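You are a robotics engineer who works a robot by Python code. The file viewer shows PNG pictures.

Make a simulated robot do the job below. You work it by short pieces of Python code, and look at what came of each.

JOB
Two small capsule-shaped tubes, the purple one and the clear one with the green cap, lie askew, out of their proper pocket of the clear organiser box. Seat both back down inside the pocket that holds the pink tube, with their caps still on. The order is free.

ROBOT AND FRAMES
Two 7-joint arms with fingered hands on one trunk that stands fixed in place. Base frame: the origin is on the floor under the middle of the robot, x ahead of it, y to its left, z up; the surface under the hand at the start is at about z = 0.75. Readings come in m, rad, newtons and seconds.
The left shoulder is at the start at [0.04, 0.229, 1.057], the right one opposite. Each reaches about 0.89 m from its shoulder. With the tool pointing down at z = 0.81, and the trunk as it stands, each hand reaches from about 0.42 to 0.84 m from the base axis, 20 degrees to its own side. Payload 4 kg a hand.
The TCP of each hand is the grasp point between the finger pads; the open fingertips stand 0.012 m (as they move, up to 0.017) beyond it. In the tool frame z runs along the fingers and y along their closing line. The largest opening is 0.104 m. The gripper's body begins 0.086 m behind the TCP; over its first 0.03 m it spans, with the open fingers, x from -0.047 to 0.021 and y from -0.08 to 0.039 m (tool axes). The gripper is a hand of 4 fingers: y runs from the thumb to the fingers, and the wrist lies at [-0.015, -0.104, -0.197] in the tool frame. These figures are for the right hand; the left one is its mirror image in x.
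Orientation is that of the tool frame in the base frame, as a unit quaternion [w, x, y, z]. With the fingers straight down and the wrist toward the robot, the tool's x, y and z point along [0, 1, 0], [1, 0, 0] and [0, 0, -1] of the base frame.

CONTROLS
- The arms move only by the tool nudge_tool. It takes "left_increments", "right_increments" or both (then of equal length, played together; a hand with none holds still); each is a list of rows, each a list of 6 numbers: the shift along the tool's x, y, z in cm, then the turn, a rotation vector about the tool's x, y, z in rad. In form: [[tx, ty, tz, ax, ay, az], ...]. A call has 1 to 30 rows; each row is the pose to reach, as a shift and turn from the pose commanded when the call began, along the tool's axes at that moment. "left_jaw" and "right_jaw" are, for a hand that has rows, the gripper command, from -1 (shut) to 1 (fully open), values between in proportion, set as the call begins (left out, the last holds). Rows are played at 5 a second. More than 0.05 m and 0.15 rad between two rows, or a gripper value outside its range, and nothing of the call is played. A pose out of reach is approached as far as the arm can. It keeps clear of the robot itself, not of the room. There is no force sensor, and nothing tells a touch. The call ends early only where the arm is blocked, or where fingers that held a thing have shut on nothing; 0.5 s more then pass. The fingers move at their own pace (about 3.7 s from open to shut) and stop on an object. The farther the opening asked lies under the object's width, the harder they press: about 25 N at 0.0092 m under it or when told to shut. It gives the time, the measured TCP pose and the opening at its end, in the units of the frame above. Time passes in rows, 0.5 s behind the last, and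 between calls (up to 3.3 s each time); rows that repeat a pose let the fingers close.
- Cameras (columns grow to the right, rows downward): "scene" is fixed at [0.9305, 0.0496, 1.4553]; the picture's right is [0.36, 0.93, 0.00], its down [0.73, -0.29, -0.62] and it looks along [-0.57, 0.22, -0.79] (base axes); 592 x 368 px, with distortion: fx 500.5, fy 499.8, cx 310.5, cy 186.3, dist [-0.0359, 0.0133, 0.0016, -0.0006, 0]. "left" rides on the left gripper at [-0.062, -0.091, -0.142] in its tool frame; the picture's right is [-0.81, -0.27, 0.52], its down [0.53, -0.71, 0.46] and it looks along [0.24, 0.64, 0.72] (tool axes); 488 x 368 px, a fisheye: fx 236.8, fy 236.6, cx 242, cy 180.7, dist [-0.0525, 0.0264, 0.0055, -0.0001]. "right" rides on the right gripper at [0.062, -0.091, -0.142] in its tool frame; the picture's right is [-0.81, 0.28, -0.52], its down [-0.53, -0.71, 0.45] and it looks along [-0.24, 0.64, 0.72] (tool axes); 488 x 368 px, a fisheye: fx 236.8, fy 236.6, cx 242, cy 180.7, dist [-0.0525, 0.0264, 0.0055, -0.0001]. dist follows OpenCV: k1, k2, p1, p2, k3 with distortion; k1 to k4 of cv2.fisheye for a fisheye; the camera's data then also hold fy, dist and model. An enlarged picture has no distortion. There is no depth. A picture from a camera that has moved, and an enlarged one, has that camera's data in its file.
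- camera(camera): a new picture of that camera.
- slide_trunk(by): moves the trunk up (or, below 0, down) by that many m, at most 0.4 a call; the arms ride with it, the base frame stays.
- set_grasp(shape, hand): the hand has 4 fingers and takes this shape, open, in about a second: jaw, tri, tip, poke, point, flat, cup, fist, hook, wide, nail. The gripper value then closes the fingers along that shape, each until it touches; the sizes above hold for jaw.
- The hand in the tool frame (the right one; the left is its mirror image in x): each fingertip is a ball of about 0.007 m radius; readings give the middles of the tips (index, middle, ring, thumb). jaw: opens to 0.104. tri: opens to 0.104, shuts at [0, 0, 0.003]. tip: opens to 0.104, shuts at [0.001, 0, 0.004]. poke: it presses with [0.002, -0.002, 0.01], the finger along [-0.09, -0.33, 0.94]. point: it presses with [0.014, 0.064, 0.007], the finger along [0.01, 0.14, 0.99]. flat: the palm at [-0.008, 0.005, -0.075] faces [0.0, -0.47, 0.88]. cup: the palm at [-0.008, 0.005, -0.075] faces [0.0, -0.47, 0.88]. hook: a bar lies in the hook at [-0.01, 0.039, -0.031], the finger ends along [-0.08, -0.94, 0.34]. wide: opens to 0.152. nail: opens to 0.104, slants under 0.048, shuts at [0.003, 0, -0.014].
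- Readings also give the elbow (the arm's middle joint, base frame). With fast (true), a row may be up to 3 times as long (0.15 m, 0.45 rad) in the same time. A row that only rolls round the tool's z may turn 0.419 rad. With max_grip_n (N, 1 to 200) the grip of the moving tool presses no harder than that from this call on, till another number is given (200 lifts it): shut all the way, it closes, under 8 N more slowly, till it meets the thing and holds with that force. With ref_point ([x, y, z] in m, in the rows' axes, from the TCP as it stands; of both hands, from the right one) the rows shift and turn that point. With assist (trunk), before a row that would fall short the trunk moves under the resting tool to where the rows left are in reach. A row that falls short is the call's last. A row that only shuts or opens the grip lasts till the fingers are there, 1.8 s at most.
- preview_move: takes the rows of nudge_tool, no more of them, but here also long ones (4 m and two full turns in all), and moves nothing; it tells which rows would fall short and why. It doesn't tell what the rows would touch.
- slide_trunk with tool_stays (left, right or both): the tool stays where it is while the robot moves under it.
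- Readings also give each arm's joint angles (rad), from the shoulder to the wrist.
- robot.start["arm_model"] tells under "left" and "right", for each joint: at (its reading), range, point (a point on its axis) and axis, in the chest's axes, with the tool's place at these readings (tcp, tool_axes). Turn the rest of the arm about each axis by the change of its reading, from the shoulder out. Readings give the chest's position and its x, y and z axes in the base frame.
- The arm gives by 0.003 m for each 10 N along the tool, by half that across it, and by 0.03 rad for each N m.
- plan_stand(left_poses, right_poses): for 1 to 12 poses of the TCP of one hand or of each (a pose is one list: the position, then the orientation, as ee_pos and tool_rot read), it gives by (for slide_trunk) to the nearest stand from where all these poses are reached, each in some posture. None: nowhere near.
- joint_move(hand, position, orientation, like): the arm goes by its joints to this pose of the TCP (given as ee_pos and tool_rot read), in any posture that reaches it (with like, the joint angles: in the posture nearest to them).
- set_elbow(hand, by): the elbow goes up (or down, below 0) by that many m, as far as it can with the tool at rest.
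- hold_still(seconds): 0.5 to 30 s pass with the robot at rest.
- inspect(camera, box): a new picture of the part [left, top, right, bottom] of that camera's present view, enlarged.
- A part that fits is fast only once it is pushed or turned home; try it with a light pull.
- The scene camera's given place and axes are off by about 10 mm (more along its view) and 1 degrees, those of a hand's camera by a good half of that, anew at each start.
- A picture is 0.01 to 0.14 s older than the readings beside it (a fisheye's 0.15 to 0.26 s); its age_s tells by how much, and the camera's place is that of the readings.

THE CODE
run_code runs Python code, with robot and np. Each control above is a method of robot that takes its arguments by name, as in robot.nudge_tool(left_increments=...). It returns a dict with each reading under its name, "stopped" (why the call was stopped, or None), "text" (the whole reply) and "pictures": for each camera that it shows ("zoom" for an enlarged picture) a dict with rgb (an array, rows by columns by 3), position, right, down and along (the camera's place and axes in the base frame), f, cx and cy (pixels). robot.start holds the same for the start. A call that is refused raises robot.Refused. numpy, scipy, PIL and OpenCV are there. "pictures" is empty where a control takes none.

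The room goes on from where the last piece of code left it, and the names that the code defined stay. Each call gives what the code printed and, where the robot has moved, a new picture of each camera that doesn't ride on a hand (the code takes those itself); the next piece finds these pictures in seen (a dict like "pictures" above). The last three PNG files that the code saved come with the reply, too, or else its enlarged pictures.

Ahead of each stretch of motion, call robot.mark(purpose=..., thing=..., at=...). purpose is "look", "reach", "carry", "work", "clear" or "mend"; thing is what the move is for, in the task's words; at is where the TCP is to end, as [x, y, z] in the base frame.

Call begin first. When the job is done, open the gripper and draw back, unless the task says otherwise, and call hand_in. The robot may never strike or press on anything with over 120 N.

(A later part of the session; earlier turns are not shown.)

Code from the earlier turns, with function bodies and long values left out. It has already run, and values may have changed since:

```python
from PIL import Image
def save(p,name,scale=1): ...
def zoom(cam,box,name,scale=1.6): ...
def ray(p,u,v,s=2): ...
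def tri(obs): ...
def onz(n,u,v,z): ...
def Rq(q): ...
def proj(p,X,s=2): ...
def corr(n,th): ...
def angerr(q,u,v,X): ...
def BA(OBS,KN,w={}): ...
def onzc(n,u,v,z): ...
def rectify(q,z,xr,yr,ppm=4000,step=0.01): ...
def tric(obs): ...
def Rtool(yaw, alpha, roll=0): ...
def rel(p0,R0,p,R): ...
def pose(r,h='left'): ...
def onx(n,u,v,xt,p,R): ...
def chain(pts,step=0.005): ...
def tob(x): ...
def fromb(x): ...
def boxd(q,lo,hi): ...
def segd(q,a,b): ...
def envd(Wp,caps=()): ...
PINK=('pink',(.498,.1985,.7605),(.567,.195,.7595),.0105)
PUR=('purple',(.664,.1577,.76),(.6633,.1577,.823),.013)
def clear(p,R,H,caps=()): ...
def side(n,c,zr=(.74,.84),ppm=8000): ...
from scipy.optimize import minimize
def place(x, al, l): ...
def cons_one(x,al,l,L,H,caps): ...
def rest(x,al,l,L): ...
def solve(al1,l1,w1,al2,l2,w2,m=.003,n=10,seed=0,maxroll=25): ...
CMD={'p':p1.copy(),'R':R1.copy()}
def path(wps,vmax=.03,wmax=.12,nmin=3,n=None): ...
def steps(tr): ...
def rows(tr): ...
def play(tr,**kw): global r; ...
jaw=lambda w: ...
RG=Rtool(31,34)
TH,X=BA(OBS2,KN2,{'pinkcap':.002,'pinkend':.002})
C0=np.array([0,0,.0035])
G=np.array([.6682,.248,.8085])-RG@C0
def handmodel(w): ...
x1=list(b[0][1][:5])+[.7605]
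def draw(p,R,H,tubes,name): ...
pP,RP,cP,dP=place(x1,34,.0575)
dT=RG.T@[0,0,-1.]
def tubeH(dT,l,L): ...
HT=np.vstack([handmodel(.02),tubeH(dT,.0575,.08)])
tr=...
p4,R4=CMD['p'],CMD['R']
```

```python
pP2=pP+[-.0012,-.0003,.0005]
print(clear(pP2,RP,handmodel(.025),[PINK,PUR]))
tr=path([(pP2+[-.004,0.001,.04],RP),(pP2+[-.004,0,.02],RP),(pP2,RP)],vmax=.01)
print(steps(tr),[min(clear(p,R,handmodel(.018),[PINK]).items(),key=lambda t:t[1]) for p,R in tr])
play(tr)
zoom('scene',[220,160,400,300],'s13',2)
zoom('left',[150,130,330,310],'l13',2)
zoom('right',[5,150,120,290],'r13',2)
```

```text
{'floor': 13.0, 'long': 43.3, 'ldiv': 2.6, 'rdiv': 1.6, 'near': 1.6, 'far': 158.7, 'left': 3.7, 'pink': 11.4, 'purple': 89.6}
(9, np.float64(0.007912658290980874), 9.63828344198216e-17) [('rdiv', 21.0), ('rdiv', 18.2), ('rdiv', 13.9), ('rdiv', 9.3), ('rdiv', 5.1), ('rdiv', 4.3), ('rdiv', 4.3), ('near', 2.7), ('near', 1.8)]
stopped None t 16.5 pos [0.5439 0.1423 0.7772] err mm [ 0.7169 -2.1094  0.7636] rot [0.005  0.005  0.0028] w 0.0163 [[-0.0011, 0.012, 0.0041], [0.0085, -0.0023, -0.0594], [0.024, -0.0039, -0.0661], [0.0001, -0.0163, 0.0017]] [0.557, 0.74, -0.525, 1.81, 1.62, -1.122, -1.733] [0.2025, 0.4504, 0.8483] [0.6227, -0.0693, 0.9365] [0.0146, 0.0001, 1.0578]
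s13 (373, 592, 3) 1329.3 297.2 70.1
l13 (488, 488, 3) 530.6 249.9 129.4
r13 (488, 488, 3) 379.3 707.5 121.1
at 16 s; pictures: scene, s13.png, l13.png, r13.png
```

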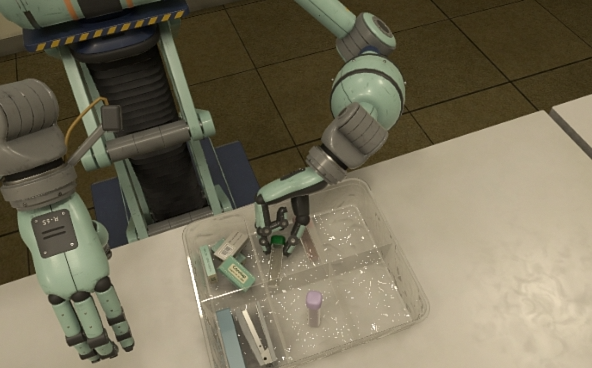

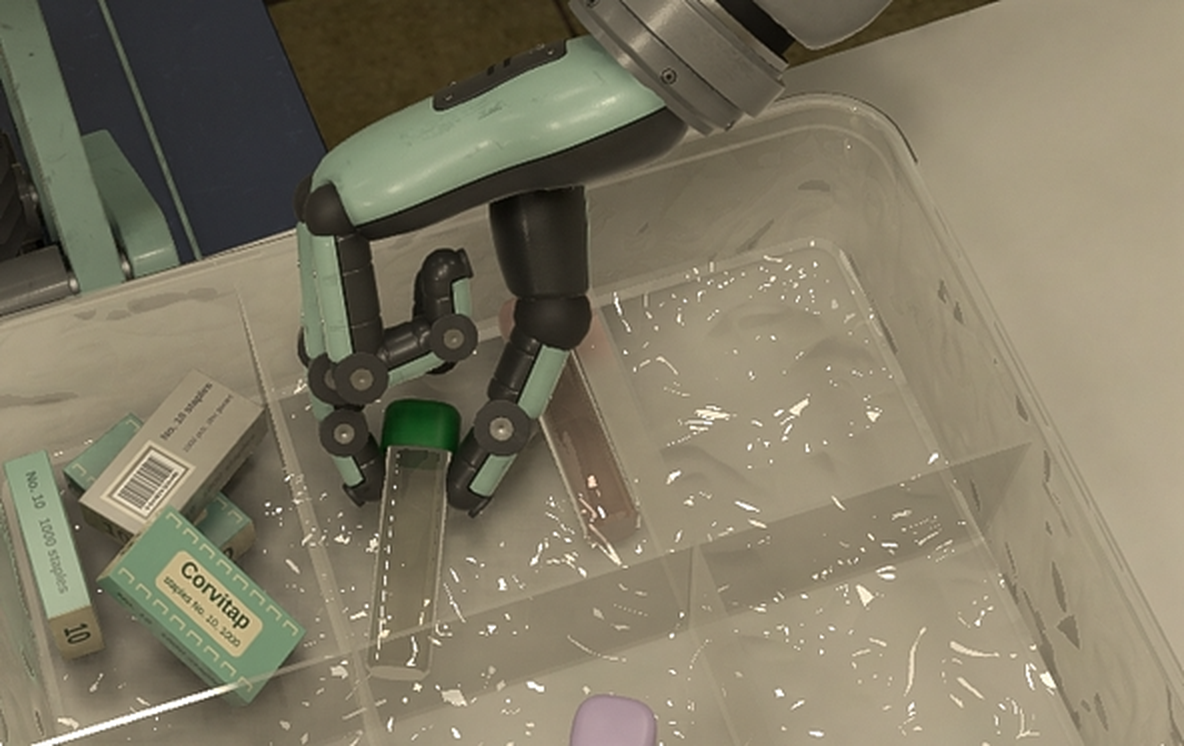

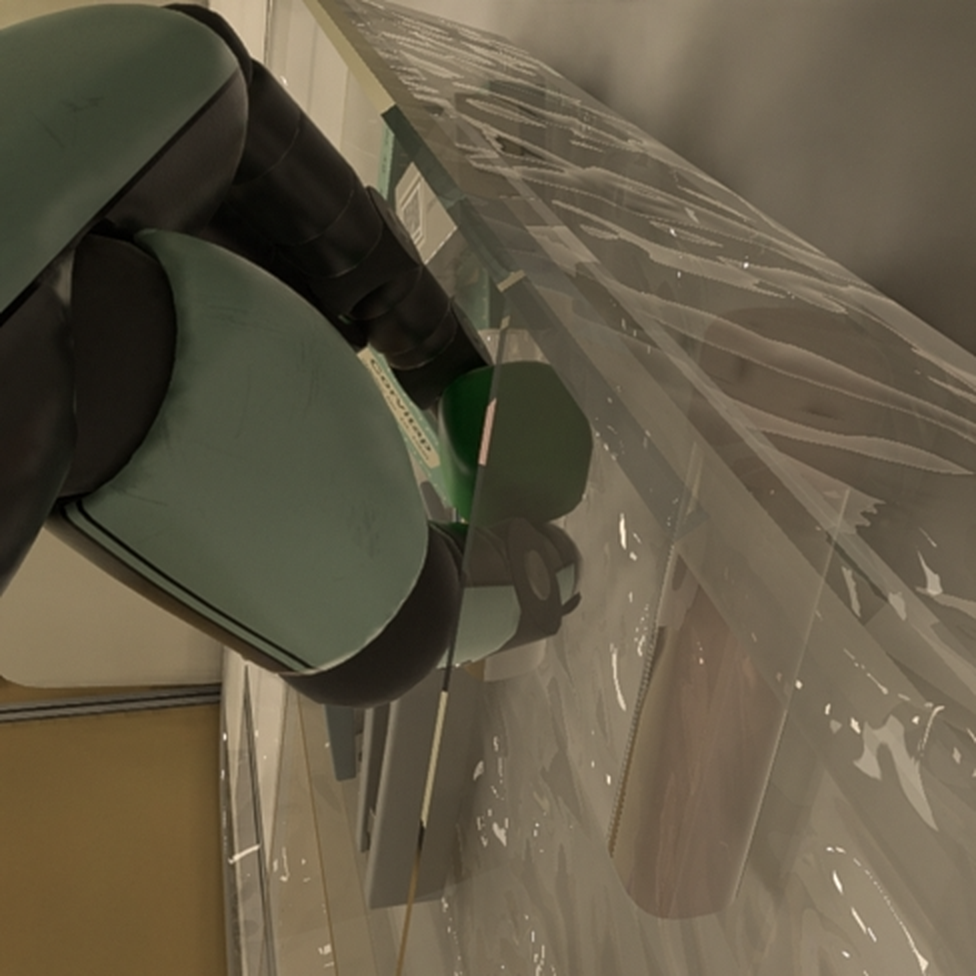

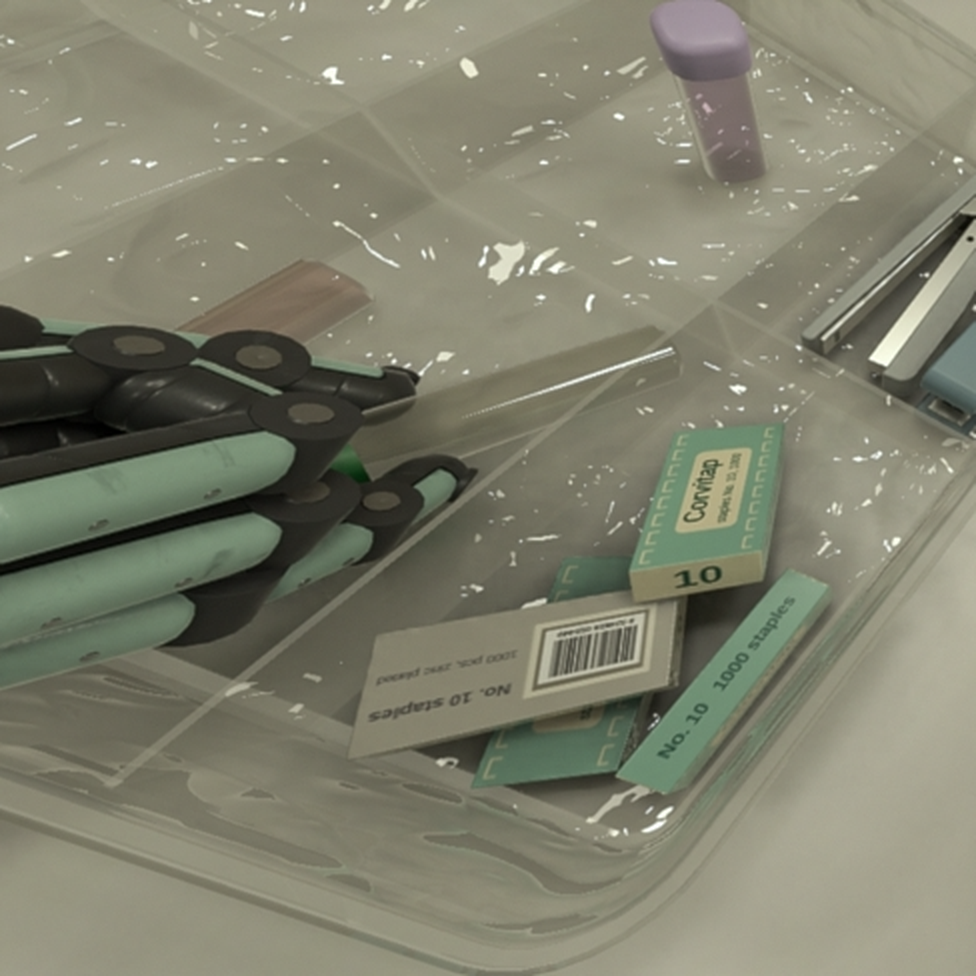

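```python
print(tric([('s13',399,673),('r13',664,350)]))
robot.mark(purpose='clear',thing='clear tube with the green cap',at=[float(v) for v in pP2+[0,0,.06]])
play([(pP2,RP)]*2,left_jaw=jaw(.026))
zoom('scene',[220,160,400,300],'s14',2)
zoom('right',[5,150,120,290],'r14',2)
for zz,al in ((.811,42),(.811,46),(.811,50)):
  for yw in (-25,65):
    R=Rtool(yw,al);print(zz,al,yw,clear(np.array([.664,.158,zz])-R@C0,R,handmodel(.04)))
```

```text
(array([0.5946, 0.1209, 0.7622]), [0.3, 0.3])
stopped None t 18.2 pos [0.544  0.1427 0.7774] err mm [ 0.8169 -1.7094  0.9636] rot [0.0011 0.0012 0.0052] w 0.0267 [[0.0005, 0.0197, 0.0041], [0.0086, -0.0036, -0.0477], [0.0256, -0.0073, -0.0561], [0.0004, -0.0211, 0.0028]] [0.559, 0.74, -0.525, 1.81, 1.62, -1.124, -1.733] [0.2, 0.4492, 0.8475] [0.6227, -0.0692, 0.9365] [0.0146, 0.0001, 1.0578]
s14 (373, 592, 3) 1329.3 297.2 70.1
r14 (488, 488, 3) 379.3 707.5 121.1
0.811 42 -25 {'floor': 51.8, 'long': 25.9, 'ldiv': 9.4, 'rdiv': 36.4, 'near': 144.6, 'far': 12.6, 'left': 62.1}
0.811 42 65 {'floor': 51.8, 'long': 16.6, 'ldiv': 7.8, 'rdiv': 22.1, 'near': 75.7, 'far': 44.1, 'left': 86.5}
0.811 46 -25 {'floor': 51.8, 'long': 25.8, 'ldiv': 6.1, 'rdiv': 36.4, 'near': 144.9, 'far': 10.7, 'left': 53.4}
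0.811 46 65 {'floor': 51.8, 'long': 13.3, 'ldiv': 4.4, 'rdiv': 22.1, 'near': 65.8, 'far': 44.1, 'left': 83.5}
0.811 50 -25 {'floor': 50.9, 'long': 25.8, 'ldiv': 2.9, 'rdiv': 36.4, 'near': 141.1, 'far': 8.9, 'left': 44.6}
0.811 50 65 {'floor': 50.9, 'long': 10.1, 'ldiv': 0.9, 'rdiv': 22.1, 'near': 55.8, 'far': 44.1, 'left': 80.8}
at 18 s; pictures: scene, s14.png, r14.png
```

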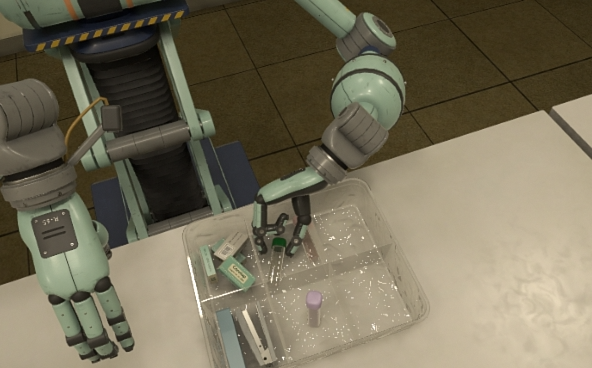

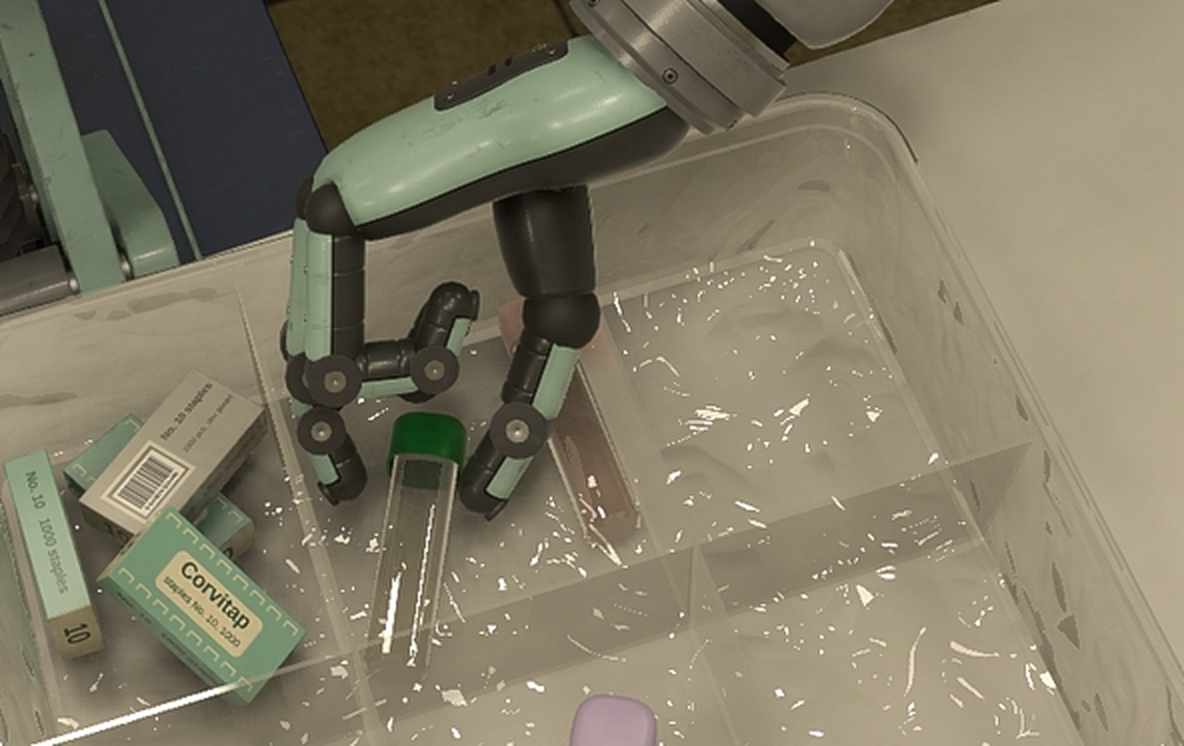

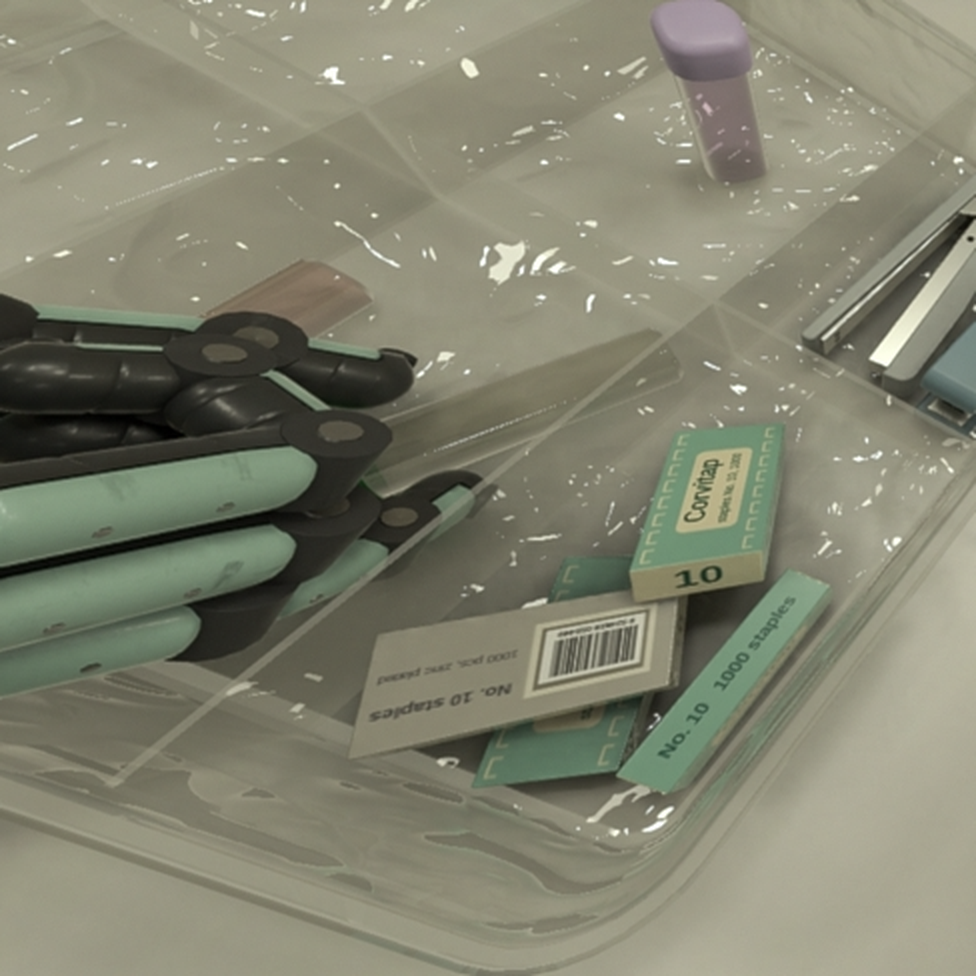

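```python
gc=onzc('s14',428,440,.763);gb=onzc('s14',399,668,.761);print(gc,gb)
GT=('green',gc+(gb-gc)*.04,gb+(gc-gb)*.11,.0105);GC=('gcap',gc,gc+(gb-gc)*.03,.0135)
PINK=('pink',(.498,.199,.762),(.567,.1955,.7605),.0105)
def solve1(al,l,L,w,caps,m=.002,n=16,maxroll=28,zb=.7615):
    H=handmodel(w);rng=np.random.default_rng(1);best=[];sc=np.array([.01,.01,10,10,10])
    cn=lambda v:100*(np.array(list(cons_one(list(v*sc)+[zb],al,l,L,H,caps).values()))-m)
    for i in range(n):
        v0=np.array([rng.uniform(.51,.55),rng.uniform(.14,.18),rng.uniform(-25,25),30,rng.uniform(-15,15)])/sc
        s=minimize(lambda v:v[3]**2+.02*v[4]**2,v0,constraints={'type':'ineq','fun':cn},bounds=[(49,60),(11,20),(-9,9),(0,6),(-maxroll/10,maxroll/10)],method='SLSQP',options={'maxiter':60})
        if cn(s.x).min()>-.03 and not any(abs(s.fun-f)<.005 for f,_ in best): best.append((s.fun,s.x*sc))
    best.sort(key=lambda t:t[0]);return best
for al in (38,42,46):
    print(al)
    for f,v in solve1(al,.0595,.084,.026,[PINK,GT,GC])[:4]: print('  ',round(f,2),v)
RU=Rtool(-25,45);U=np.array([.664,.158,.811])-RU@C0
sv=dict(CMD)
up=pP2+[-.004,.002,.05]
trA=path([(up,RP)],vmax=.025);print(steps(trA),[min(clear(p,R,handmodel(.0267),[PINK]).items(),key=lambda t:t[1]) for p,R in trA])
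CMD['p']=up
trB=path([([.60,.175,.865],Rtool(-70,0)),(U-.047*RU[:,2]+[0,0,.005],RU)],vmax=.025,wmax=.135);print(steps(trB),[min(clear(p,R,handmodel(.043),[PUR]).items(),key=lambda t:t[1]) for p,R in trB])
CMD.update(sv)
print(robot.preview_move(left_increments=rows(trA+trB+[(U,RU)]))['text'])
```

```text
[0.5264 0.1543 0.763 ] [0.5924 0.1218 0.761 ]
38
   3.54 [ 0.5529  0.16   34.9656 18.82   -2.746 ]
   3.7 [ 0.5453  0.1686 14.6011 19.236  -1.3981]
   4.28 [  0.544    0.162  -13.5909  20.6872   0.7614]
   6.56 [ 0.5168  0.1735 -0.6471 25.5402 12.9384]
42
   3.54 [ 0.5529  0.16   34.9655 18.82   -0.2742]
   3.73 [ 0.5454  0.1684 15.047  19.3193 -1.1975]
   4.23 [  0.544    0.1623 -14.0381  20.5575   0.2017]
   6.34 [ 0.516   0.1744 -1.7641 25.1023 14.6256]
46
   3.54 [ 0.5529  0.16   34.9656 18.82   -0.3187]
   3.76 [ 0.5455  0.1682 15.4504 19.3904 -1.027 ]
   4.17 [  0.5441   0.1625 -14.4564  20.4274  -0.3494]
   6.07 [ 0.5152  0.1753 -2.8014 24.5326 16.1426]
(6, np.float64(0.013944333775567985), 0.0) [('rdiv', 1.0), ('rdiv', 1.3), ('rdiv', 4.8), ('rdiv', 12.4), ('rdiv', 18.8), ('rdiv', 21.2)]
(19, np.float64(0.010758880726555647), 0.14534524000606652) [('rdiv', 20.2), ('rdiv', 24.9), ('rdiv', 32.4), ('ldiv', 37.9), ('ldiv', 41.8), ('ldiv', 45.7), ('ldiv', 49.1), ('long', 51.4), ('purple', 49.2), ('purple', 40.6), ('purple', 32.6), ('purple', 25.5), ('purple', 20.0), ('purple', 16.9), ('purple', 16.6), ('purple', 19.5), ('purple', 25.0), ('purple', 29.3), ('purple', 30.4)]
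every row is in reach
left fingertips at the last pose, as now bent (base frame): [[0.683, 0.148, 0.812], [0.679, 0.196, 0.843], [0.684, 0.214, 0.836], [0.646, 0.166, 0.812]]
at 18 s; pictures: scene
```

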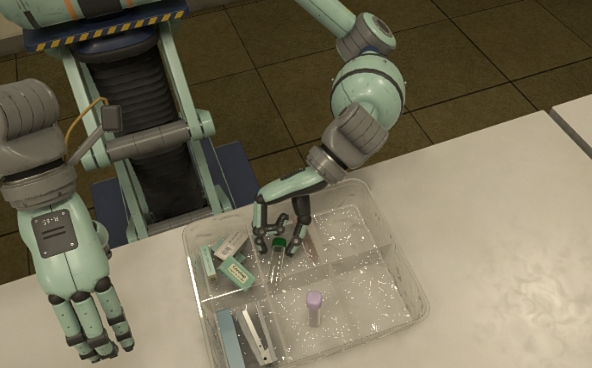

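```python
def solve2(al,l,L,w,caps,capx,m=.0015,n=5,maxroll=28,zb=.7615):
    H=handmodel(w);rng=np.random.default_rng(1);best=[];sc=np.array([.01,.01,10,10,10])
    def cn(v):
        x=list(v*sc)+[zb];p,R,c,d=place(x,al,l);b=c+d*l;h=d*[1,1,0];h/=np.linalg.norm(h)
        top=b-h*L;yl=b[1]+(0.524-b[0])*h[1]/h[0];ye=b[1]+(0.57-b[0])*h[1]/h[0]
        return 100*np.concatenate([np.array(list(cons_one(x,al,l,L,H,caps).values()))-m,[yl-.1758,.178-yl,.177-ye,capx-top[0],.178-top[1]]])
    for i in range(n):
        v0=np.array([rng.uniform(.51,.55),.176,rng.uniform(-10,5),30,rng.uniform(0,25)])/sc
        s=minimize(lambda v:v[3]**2+.05*v[4]**2,v0,constraints={'type':'ineq','fun':cn},bounds=[(49,60),(11,20),(-9,9),(0,6),(-maxroll/10,maxroll/10)],method='SLSQP',options={'maxiter':60})
        if cn(s.x).min()>-.03: best.append((s.fun,s.x*sc))
    best.sort(key=lambda t:t[0]);return best[0][1] if best else None
for al,l,w in ((44,.0595,.025),(48,.0605,.025),(60,.075,.028)):
    for capx in (.50,.508,.515,.522):
        print(al,capx,solve2(al,l,.084,w,[PINK,GT,GC],capx))
Image.fromarray(rectify(corr('s14',TH),0.762,(0.47,0.62),(0.10,0.22),6000,0.01)).save('a.png')
```

```text
44 0.5 [ 0.5168  0.1762 -3.3399 24.6894 16.4252]
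44 0.508 [ 0.5168  0.1762 -3.3399 24.6894 16.4252]
44 0.515 [  0.544    0.1711 -13.2775  24.4525   9.3185]
44 0.522 [  0.5472   0.1659 -23.0469  21.8554   4.032 ]
48 0.5 [ 0.5153  0.1763 -3.3784 23.2809 16.7814]
48 0.508 [ 0.5153  0.1763 -3.3784 23.2809 16.7814]
48 0.515 [ 0.5153  0.1763 -3.3784 23.2809 16.7814]
48 0.522 [  0.5463   0.1663 -23.0445  21.6478   3.2806]
60 0.5 [ 0.5115  0.1763 -2.4537 16.9917 18.626 ]
60 0.508 [ 0.5115  0.1763 -2.4537 16.9917 18.626 ]
60 0.515 [ 0.5115  0.1763 -2.4537 16.9917 18.626 ]
60 0.522 [ 0.5115  0.1763 -2.4537 16.9917 18.626 ]
at 18 s; pictures: a.png
```

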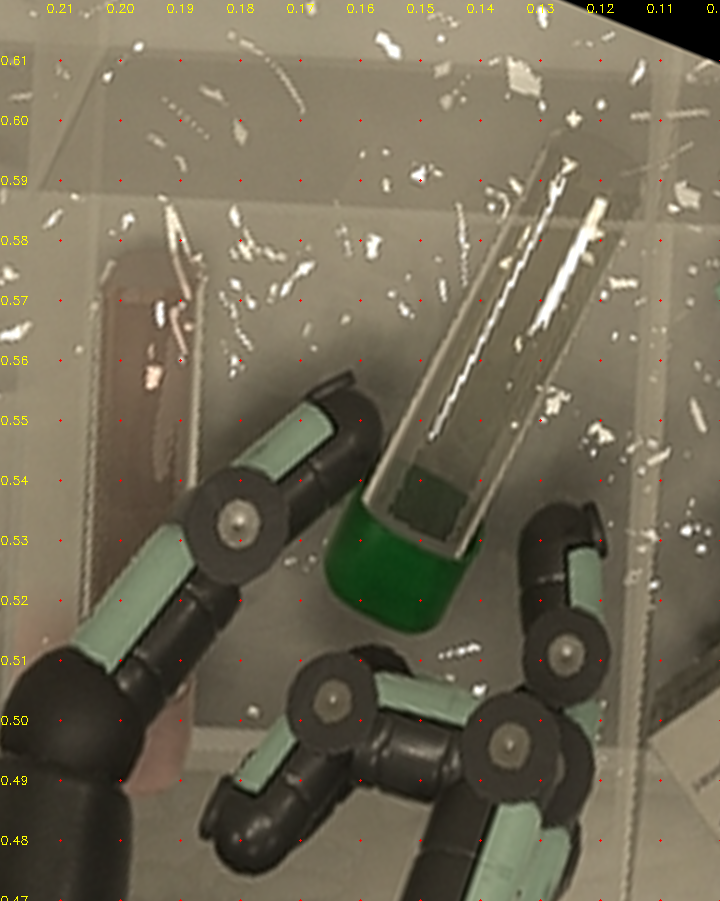

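```python
RU=Rtool(-25,47);U=np.array([.664,.158,.812])-RU@C0
print(clear(U,RU,handmodel(.04)))
play(trA)
robot.mark(purpose='reach',thing='purple tube',at=[float(v) for v in U])
trB=path([([.60,.178,.865],Rtool(-70,0)),(U-.042*RU[:,2]+[0,0,.005],RU)],vmax=.025,wmax=.13);print(steps(trB),min(min(clear(p,R,handmodel(.043),[PUR]).values()) for p,R in trB))
play(trB,left_jaw=jaw(.038))
zoom('scene',[275,235,405,335],'s15',2)
zoom('left',[170,150,300,290],'l15',2)
zoom('right',[25,80,100,175],'r15',2)
```

```text
{'floor': 52.8, 'long': 26.2, 'ldiv': 6.2, 'rdiv': 36.6, 'near': 145.1, 'far': 10.7, 'left': 52.2}
stopped None t 19.7 pos [0.5401 0.1458 0.8275] err mm [ 0.9169 -0.6094  1.0636] rot [0.0018 0.0015 0.0034] w 0.0267 [[0.0005, 0.0197, 0.0041], [0.0078, -0.0025, -0.0472], [0.0256, -0.0073, -0.0561], [0.0004, -0.0211, 0.0028]] [0.628, 0.768, -0.499, 1.871, 1.642, -1.175, -1.627] [0.214, 0.4593, 0.8618] [0.6228, -0.0693, 0.9364] [0.0147, 0.0001, 1.0578]
(20, np.float64(0.010706428126493065), 0.13892224917074414) 15.1
stopped None t 24.2 pos [0.6794 0.1864 0.8503] err mm [ 1.3367 -1.7588  2.2691] rot [-0.0017 -0.0034  0.0016] w 0.0375 [[-0.0009, 0.0263, 0.0043], [0.0078, -0.0025, -0.0472], [0.0256, -0.0073, -0.0561], [-0.0001, -0.0258, 0.0035]] [1.045, 0.466, -0.482, 0.923, 1.569, -1.37, -0.065] [0.3256, 0.3718, 0.9228] [0.6228, -0.0694, 0.9365] [0.0149, -0.0, 1.0578]
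s15 (373, 592, 3) 1858.0 185.9 -181.2
l15 (488, 488, 3) 739.2 270.1 100.1
r15 (488, 488, 3) 599.3 906.2 462.7
at 24 s; pictures: scene, s15.png, l15.png, r15.png
```

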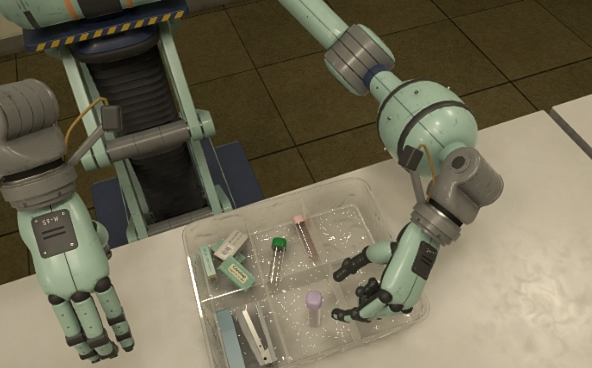

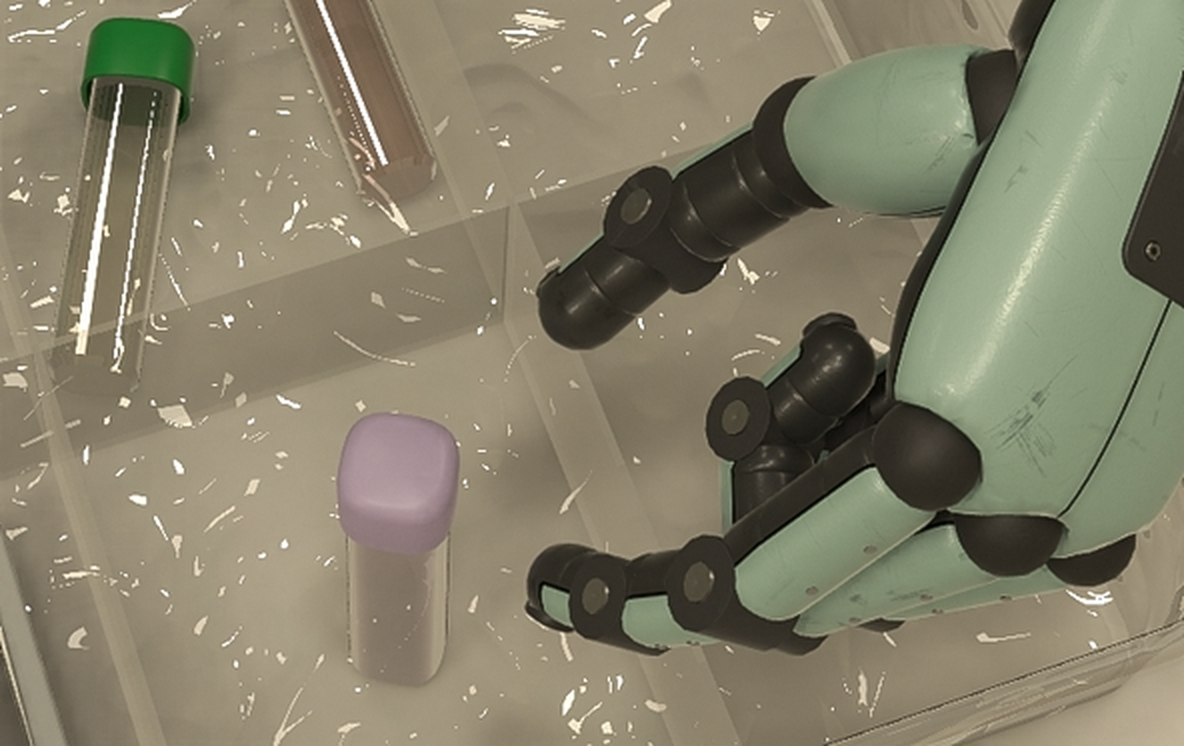

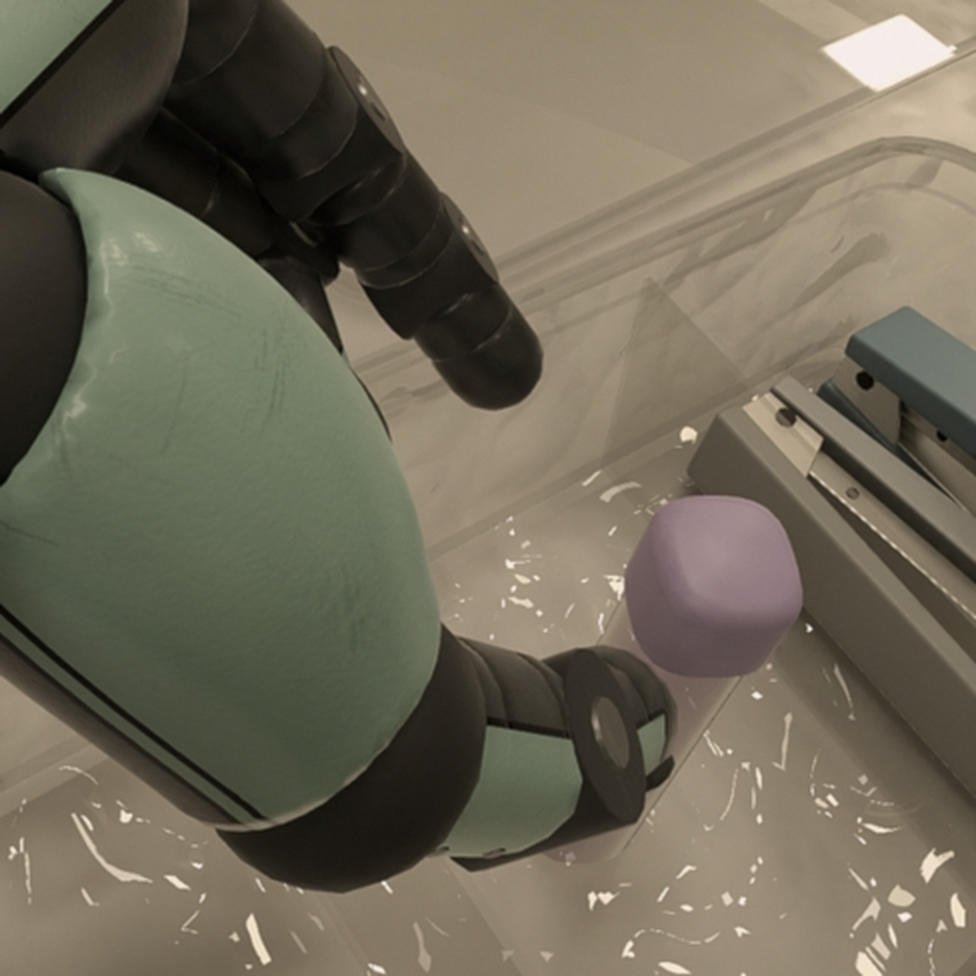

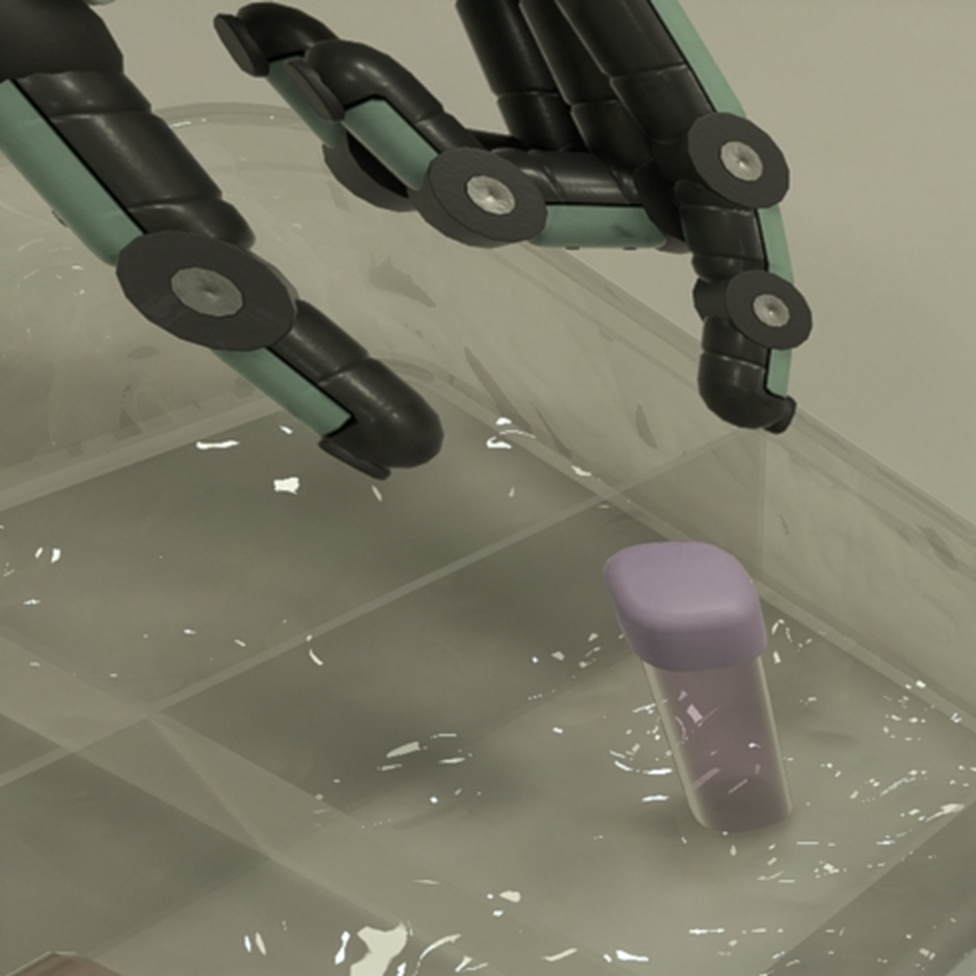

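```python
p5,R5=CMD['p'],CMD['R']
O15={'PIP':[('s15',700,582),('l15',372,100),('r15',741,161)],'DIP':[('s15',595,595),('l15',470,235),('r15',770,310)],'tIP':[('s15',636,207),('l15',611,733),('r15',207,292)],'mDIP':[('s15',735,417),('r15',490,195)],'itip':[('s15',569,585),('l15',493,360),('r15',739,391)],'ttip':[('s15',581,307),('l15',613,716),('r15',388,419)],'ptop':[('s15',400,461),('l15',732,559),('r15',678,577)]}
Z={}
for k,o in O15.items():
    x,e=tric(o);Z[k]=x;print(k,x,R5.T@(x-p5),e,tric([o[0],o[-1]]))
print('mid',(Z['itip']+Z['ttip'])/2,'cmd',p5+R5@C0)
```

```text
PIP [0.7212 0.187  0.882 ] [-0.0132  0.0396 -0.0357] [0.4, 0.4, 0.6] (array([0.7213, 0.1868, 0.8825]), [0.3, 0.3])
DIP [0.7101 0.1747 0.8628] [-0.0099  0.0348 -0.0111] [0.6, 0.4, 0.4] (array([0.71  , 0.1743, 0.8635]), [0.3, 0.3])
tIP [0.6487 0.2094 0.8672] [-0.0094 -0.0356 -0.0181] [0.2, 0.3, 0.2] (array([0.6485, 0.2093, 0.8673]), [0.2, 0.2])
mDIP [0.6922 0.2078 0.8697] [ 0.0003  0.0045 -0.0322] [0.4, 0.4] (array([0.6922, 0.2078, 0.8697]), [0.4, 0.4])
itip [0.7008 0.1746 0.8473] [-0.0013  0.0263  0.0025] [0.6, 0.2, 0.5] (array([0.7008, 0.1745, 0.8476]), [0.5, 0.5])
ttip [0.6546 0.1967 0.8484] [-0.0018 -0.0249  0.0013] [0.3, 0.6, 0.8] (array([0.6549, 0.1963, 0.849 ]), [0.5, 0.5])
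ptop [0.6641 0.1583 0.8344] [-0.0125 -0.0001  0.0334] [0.4, 0.6, 0.7] (array([0.6642, 0.1578, 0.8354]), [0.2, 0.2])
mid [0.6777 0.1856 0.8479] cmd [0.677  0.1858 0.8456]
at 24 s; pictures: none, as the robot has not moved
```

```python
CMD['p']=CMD['p']+[.0007,-.0002,.0018]
U=np.array([.6643,.1583,.812])-RU@C0+.0006*RU[:,1]
tr=path([(U,RU)],vmax=.014);print(steps(tr))
play(tr)
zoom('scene',[275,250,405,350],'s16',2)
zoom('left',[170,150,300,290],'l16',2)
zoom('right',[30,90,105,185],'r16',2)
```

```text
(7, np.float64(0.010155746374792992), 1.35032101244104e-16)
stopped None t 26.1 pos [0.6674 0.1596 0.814 ] err mm [ 1.4744 -0.7663 -0.387 ] rot [ 0.0025 -0.0012  0.0028] w 0.0375 [[-0.0009, 0.0263, 0.0043], [0.0078, -0.0025, -0.0472], [0.0256, -0.0073, -0.0561], [-0.0001, -0.0258, 0.0035]] [0.949, 0.45, -0.485, 1.014, 1.545, -1.302, -0.042] [0.3133, 0.3666, 0.8956] [0.6227, -0.0692, 0.9365] [0.0148, 0.0001, 1.0578]
s16 (373, 592, 3) 1856.4 185.9 -236.8
l16 (488, 488, 3) 739.2 270.1 100.1
r16 (488, 488, 3) 651.1 921.3 432.5
at 26 s; pictures: scene, s16.png, l16.png, r16.png
```

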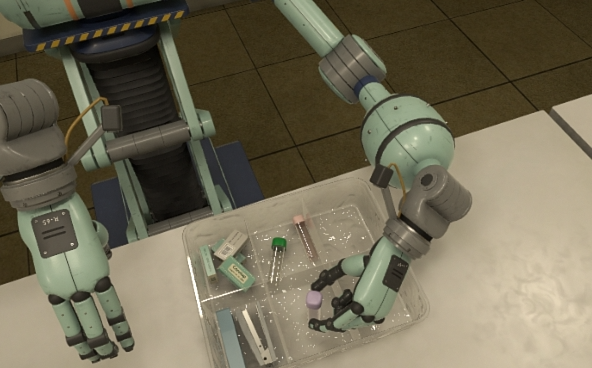

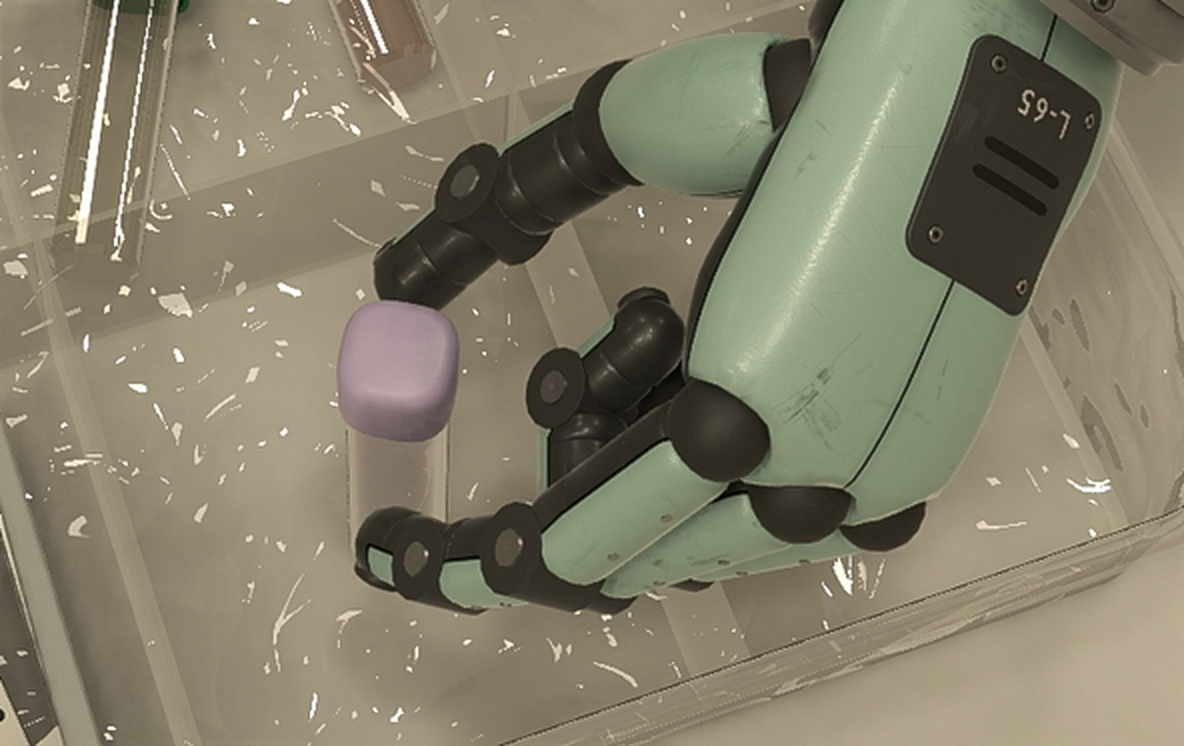

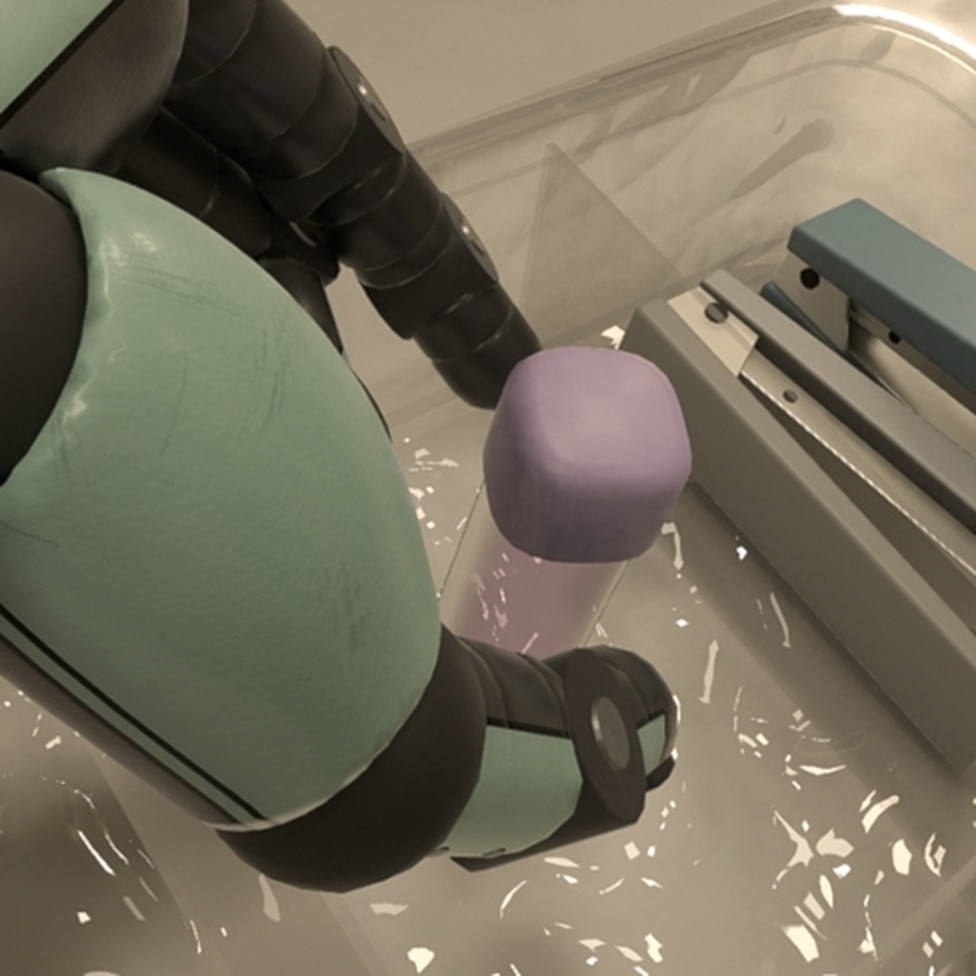

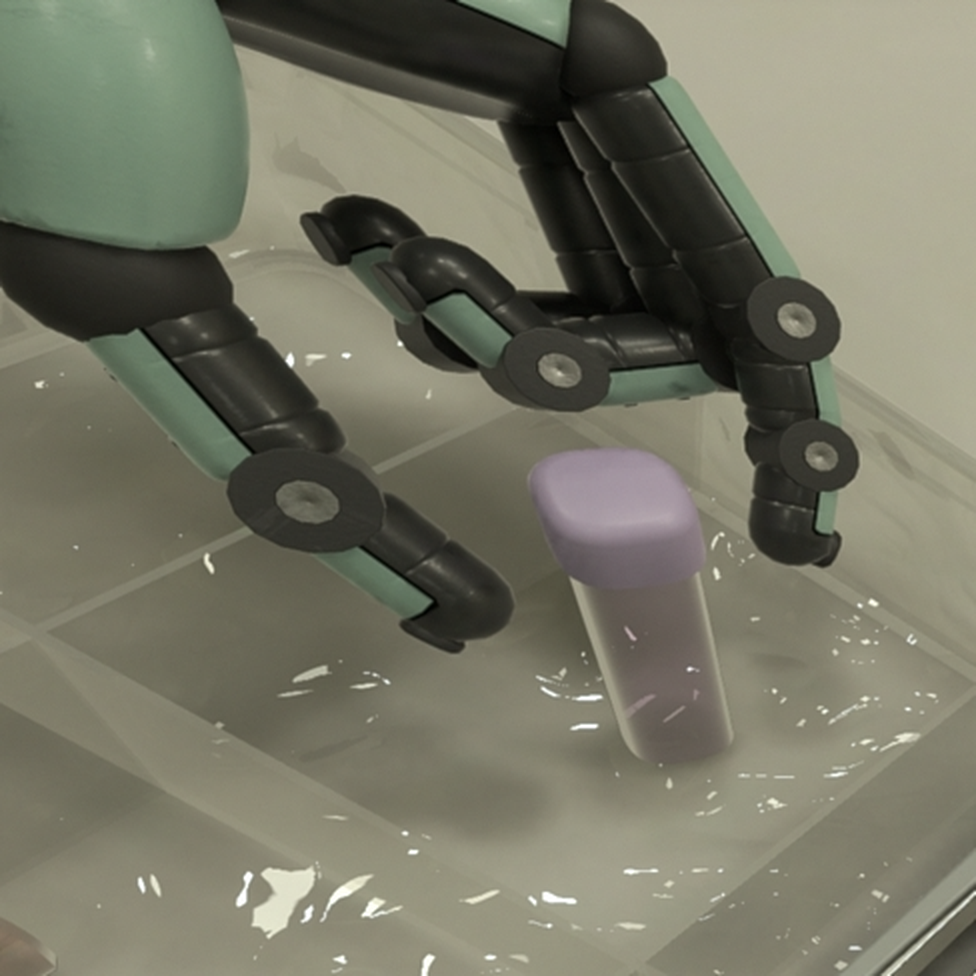

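```python
it=tric([('s16',395,546),('r16',788,529)])[0];tt=tric([('s16',414,272),('r16',462,596)])[0];pt=tric([('s16',400,350),('r16',610,487)])[0]
off=(it+tt)/2-pt;print(it,tt,pt,off)
xh=np.array([np.cos(np.radians(65)),np.sin(np.radians(65)),0]);print(off@xh,off@RU[:,1])
if abs(off@xh)<.002 and abs(off@RU[:,1])<.0025:
    play([(U,RU)],left_jaw=-1,max_grip_n=8)
    zoom('scene',[275,250,405,350],'s17',2)
    zoom('right',[30,90,105,185],'r17',2)
    zoom('scene',[240,195,350,295],'s18',2)
    Image.fromarray(rectify(corr('s18',TH),0.762,(0.47,0.62),(0.10,0.22),6000,0.01)).save('s18.png')
```

```text
[0.6889 0.1473 0.8124] [0.6422 0.1692 0.8139] [0.6642 0.1579 0.8352] [ 0.0013  0.0003 -0.022 ]
0.0008631167050923781 0.0010642490896442126
stopped None t 27.8 pos [0.6673 0.1595 0.814 ] err mm [ 1.3744 -0.8663 -0.387 ] rot [ 0.0019 -0.0037  0.003 ] w 0.015 [[0.0, 0.0129, 0.0043], [0.0083, -0.0032, -0.0521], [0.0252, -0.0073, -0.061], [0.0004, -0.0144, 0.0033]] [0.949, 0.45, -0.485, 1.014, 1.545, -1.302, -0.042] [0.3133, 0.3666, 0.8956] [0.6227, -0.0693, 0.9365] [0.0148, 0.0001, 1.0578]
s17 (373, 592, 3) 1856.4 185.9 -236.8
r17 (488, 488, 3) 651.1 921.3 432.5
s18 (373, 592, 3) 1862.8 353.6 -32.6
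at 28 s; pictures: scene, s17.png, r17.png, s18.png
```

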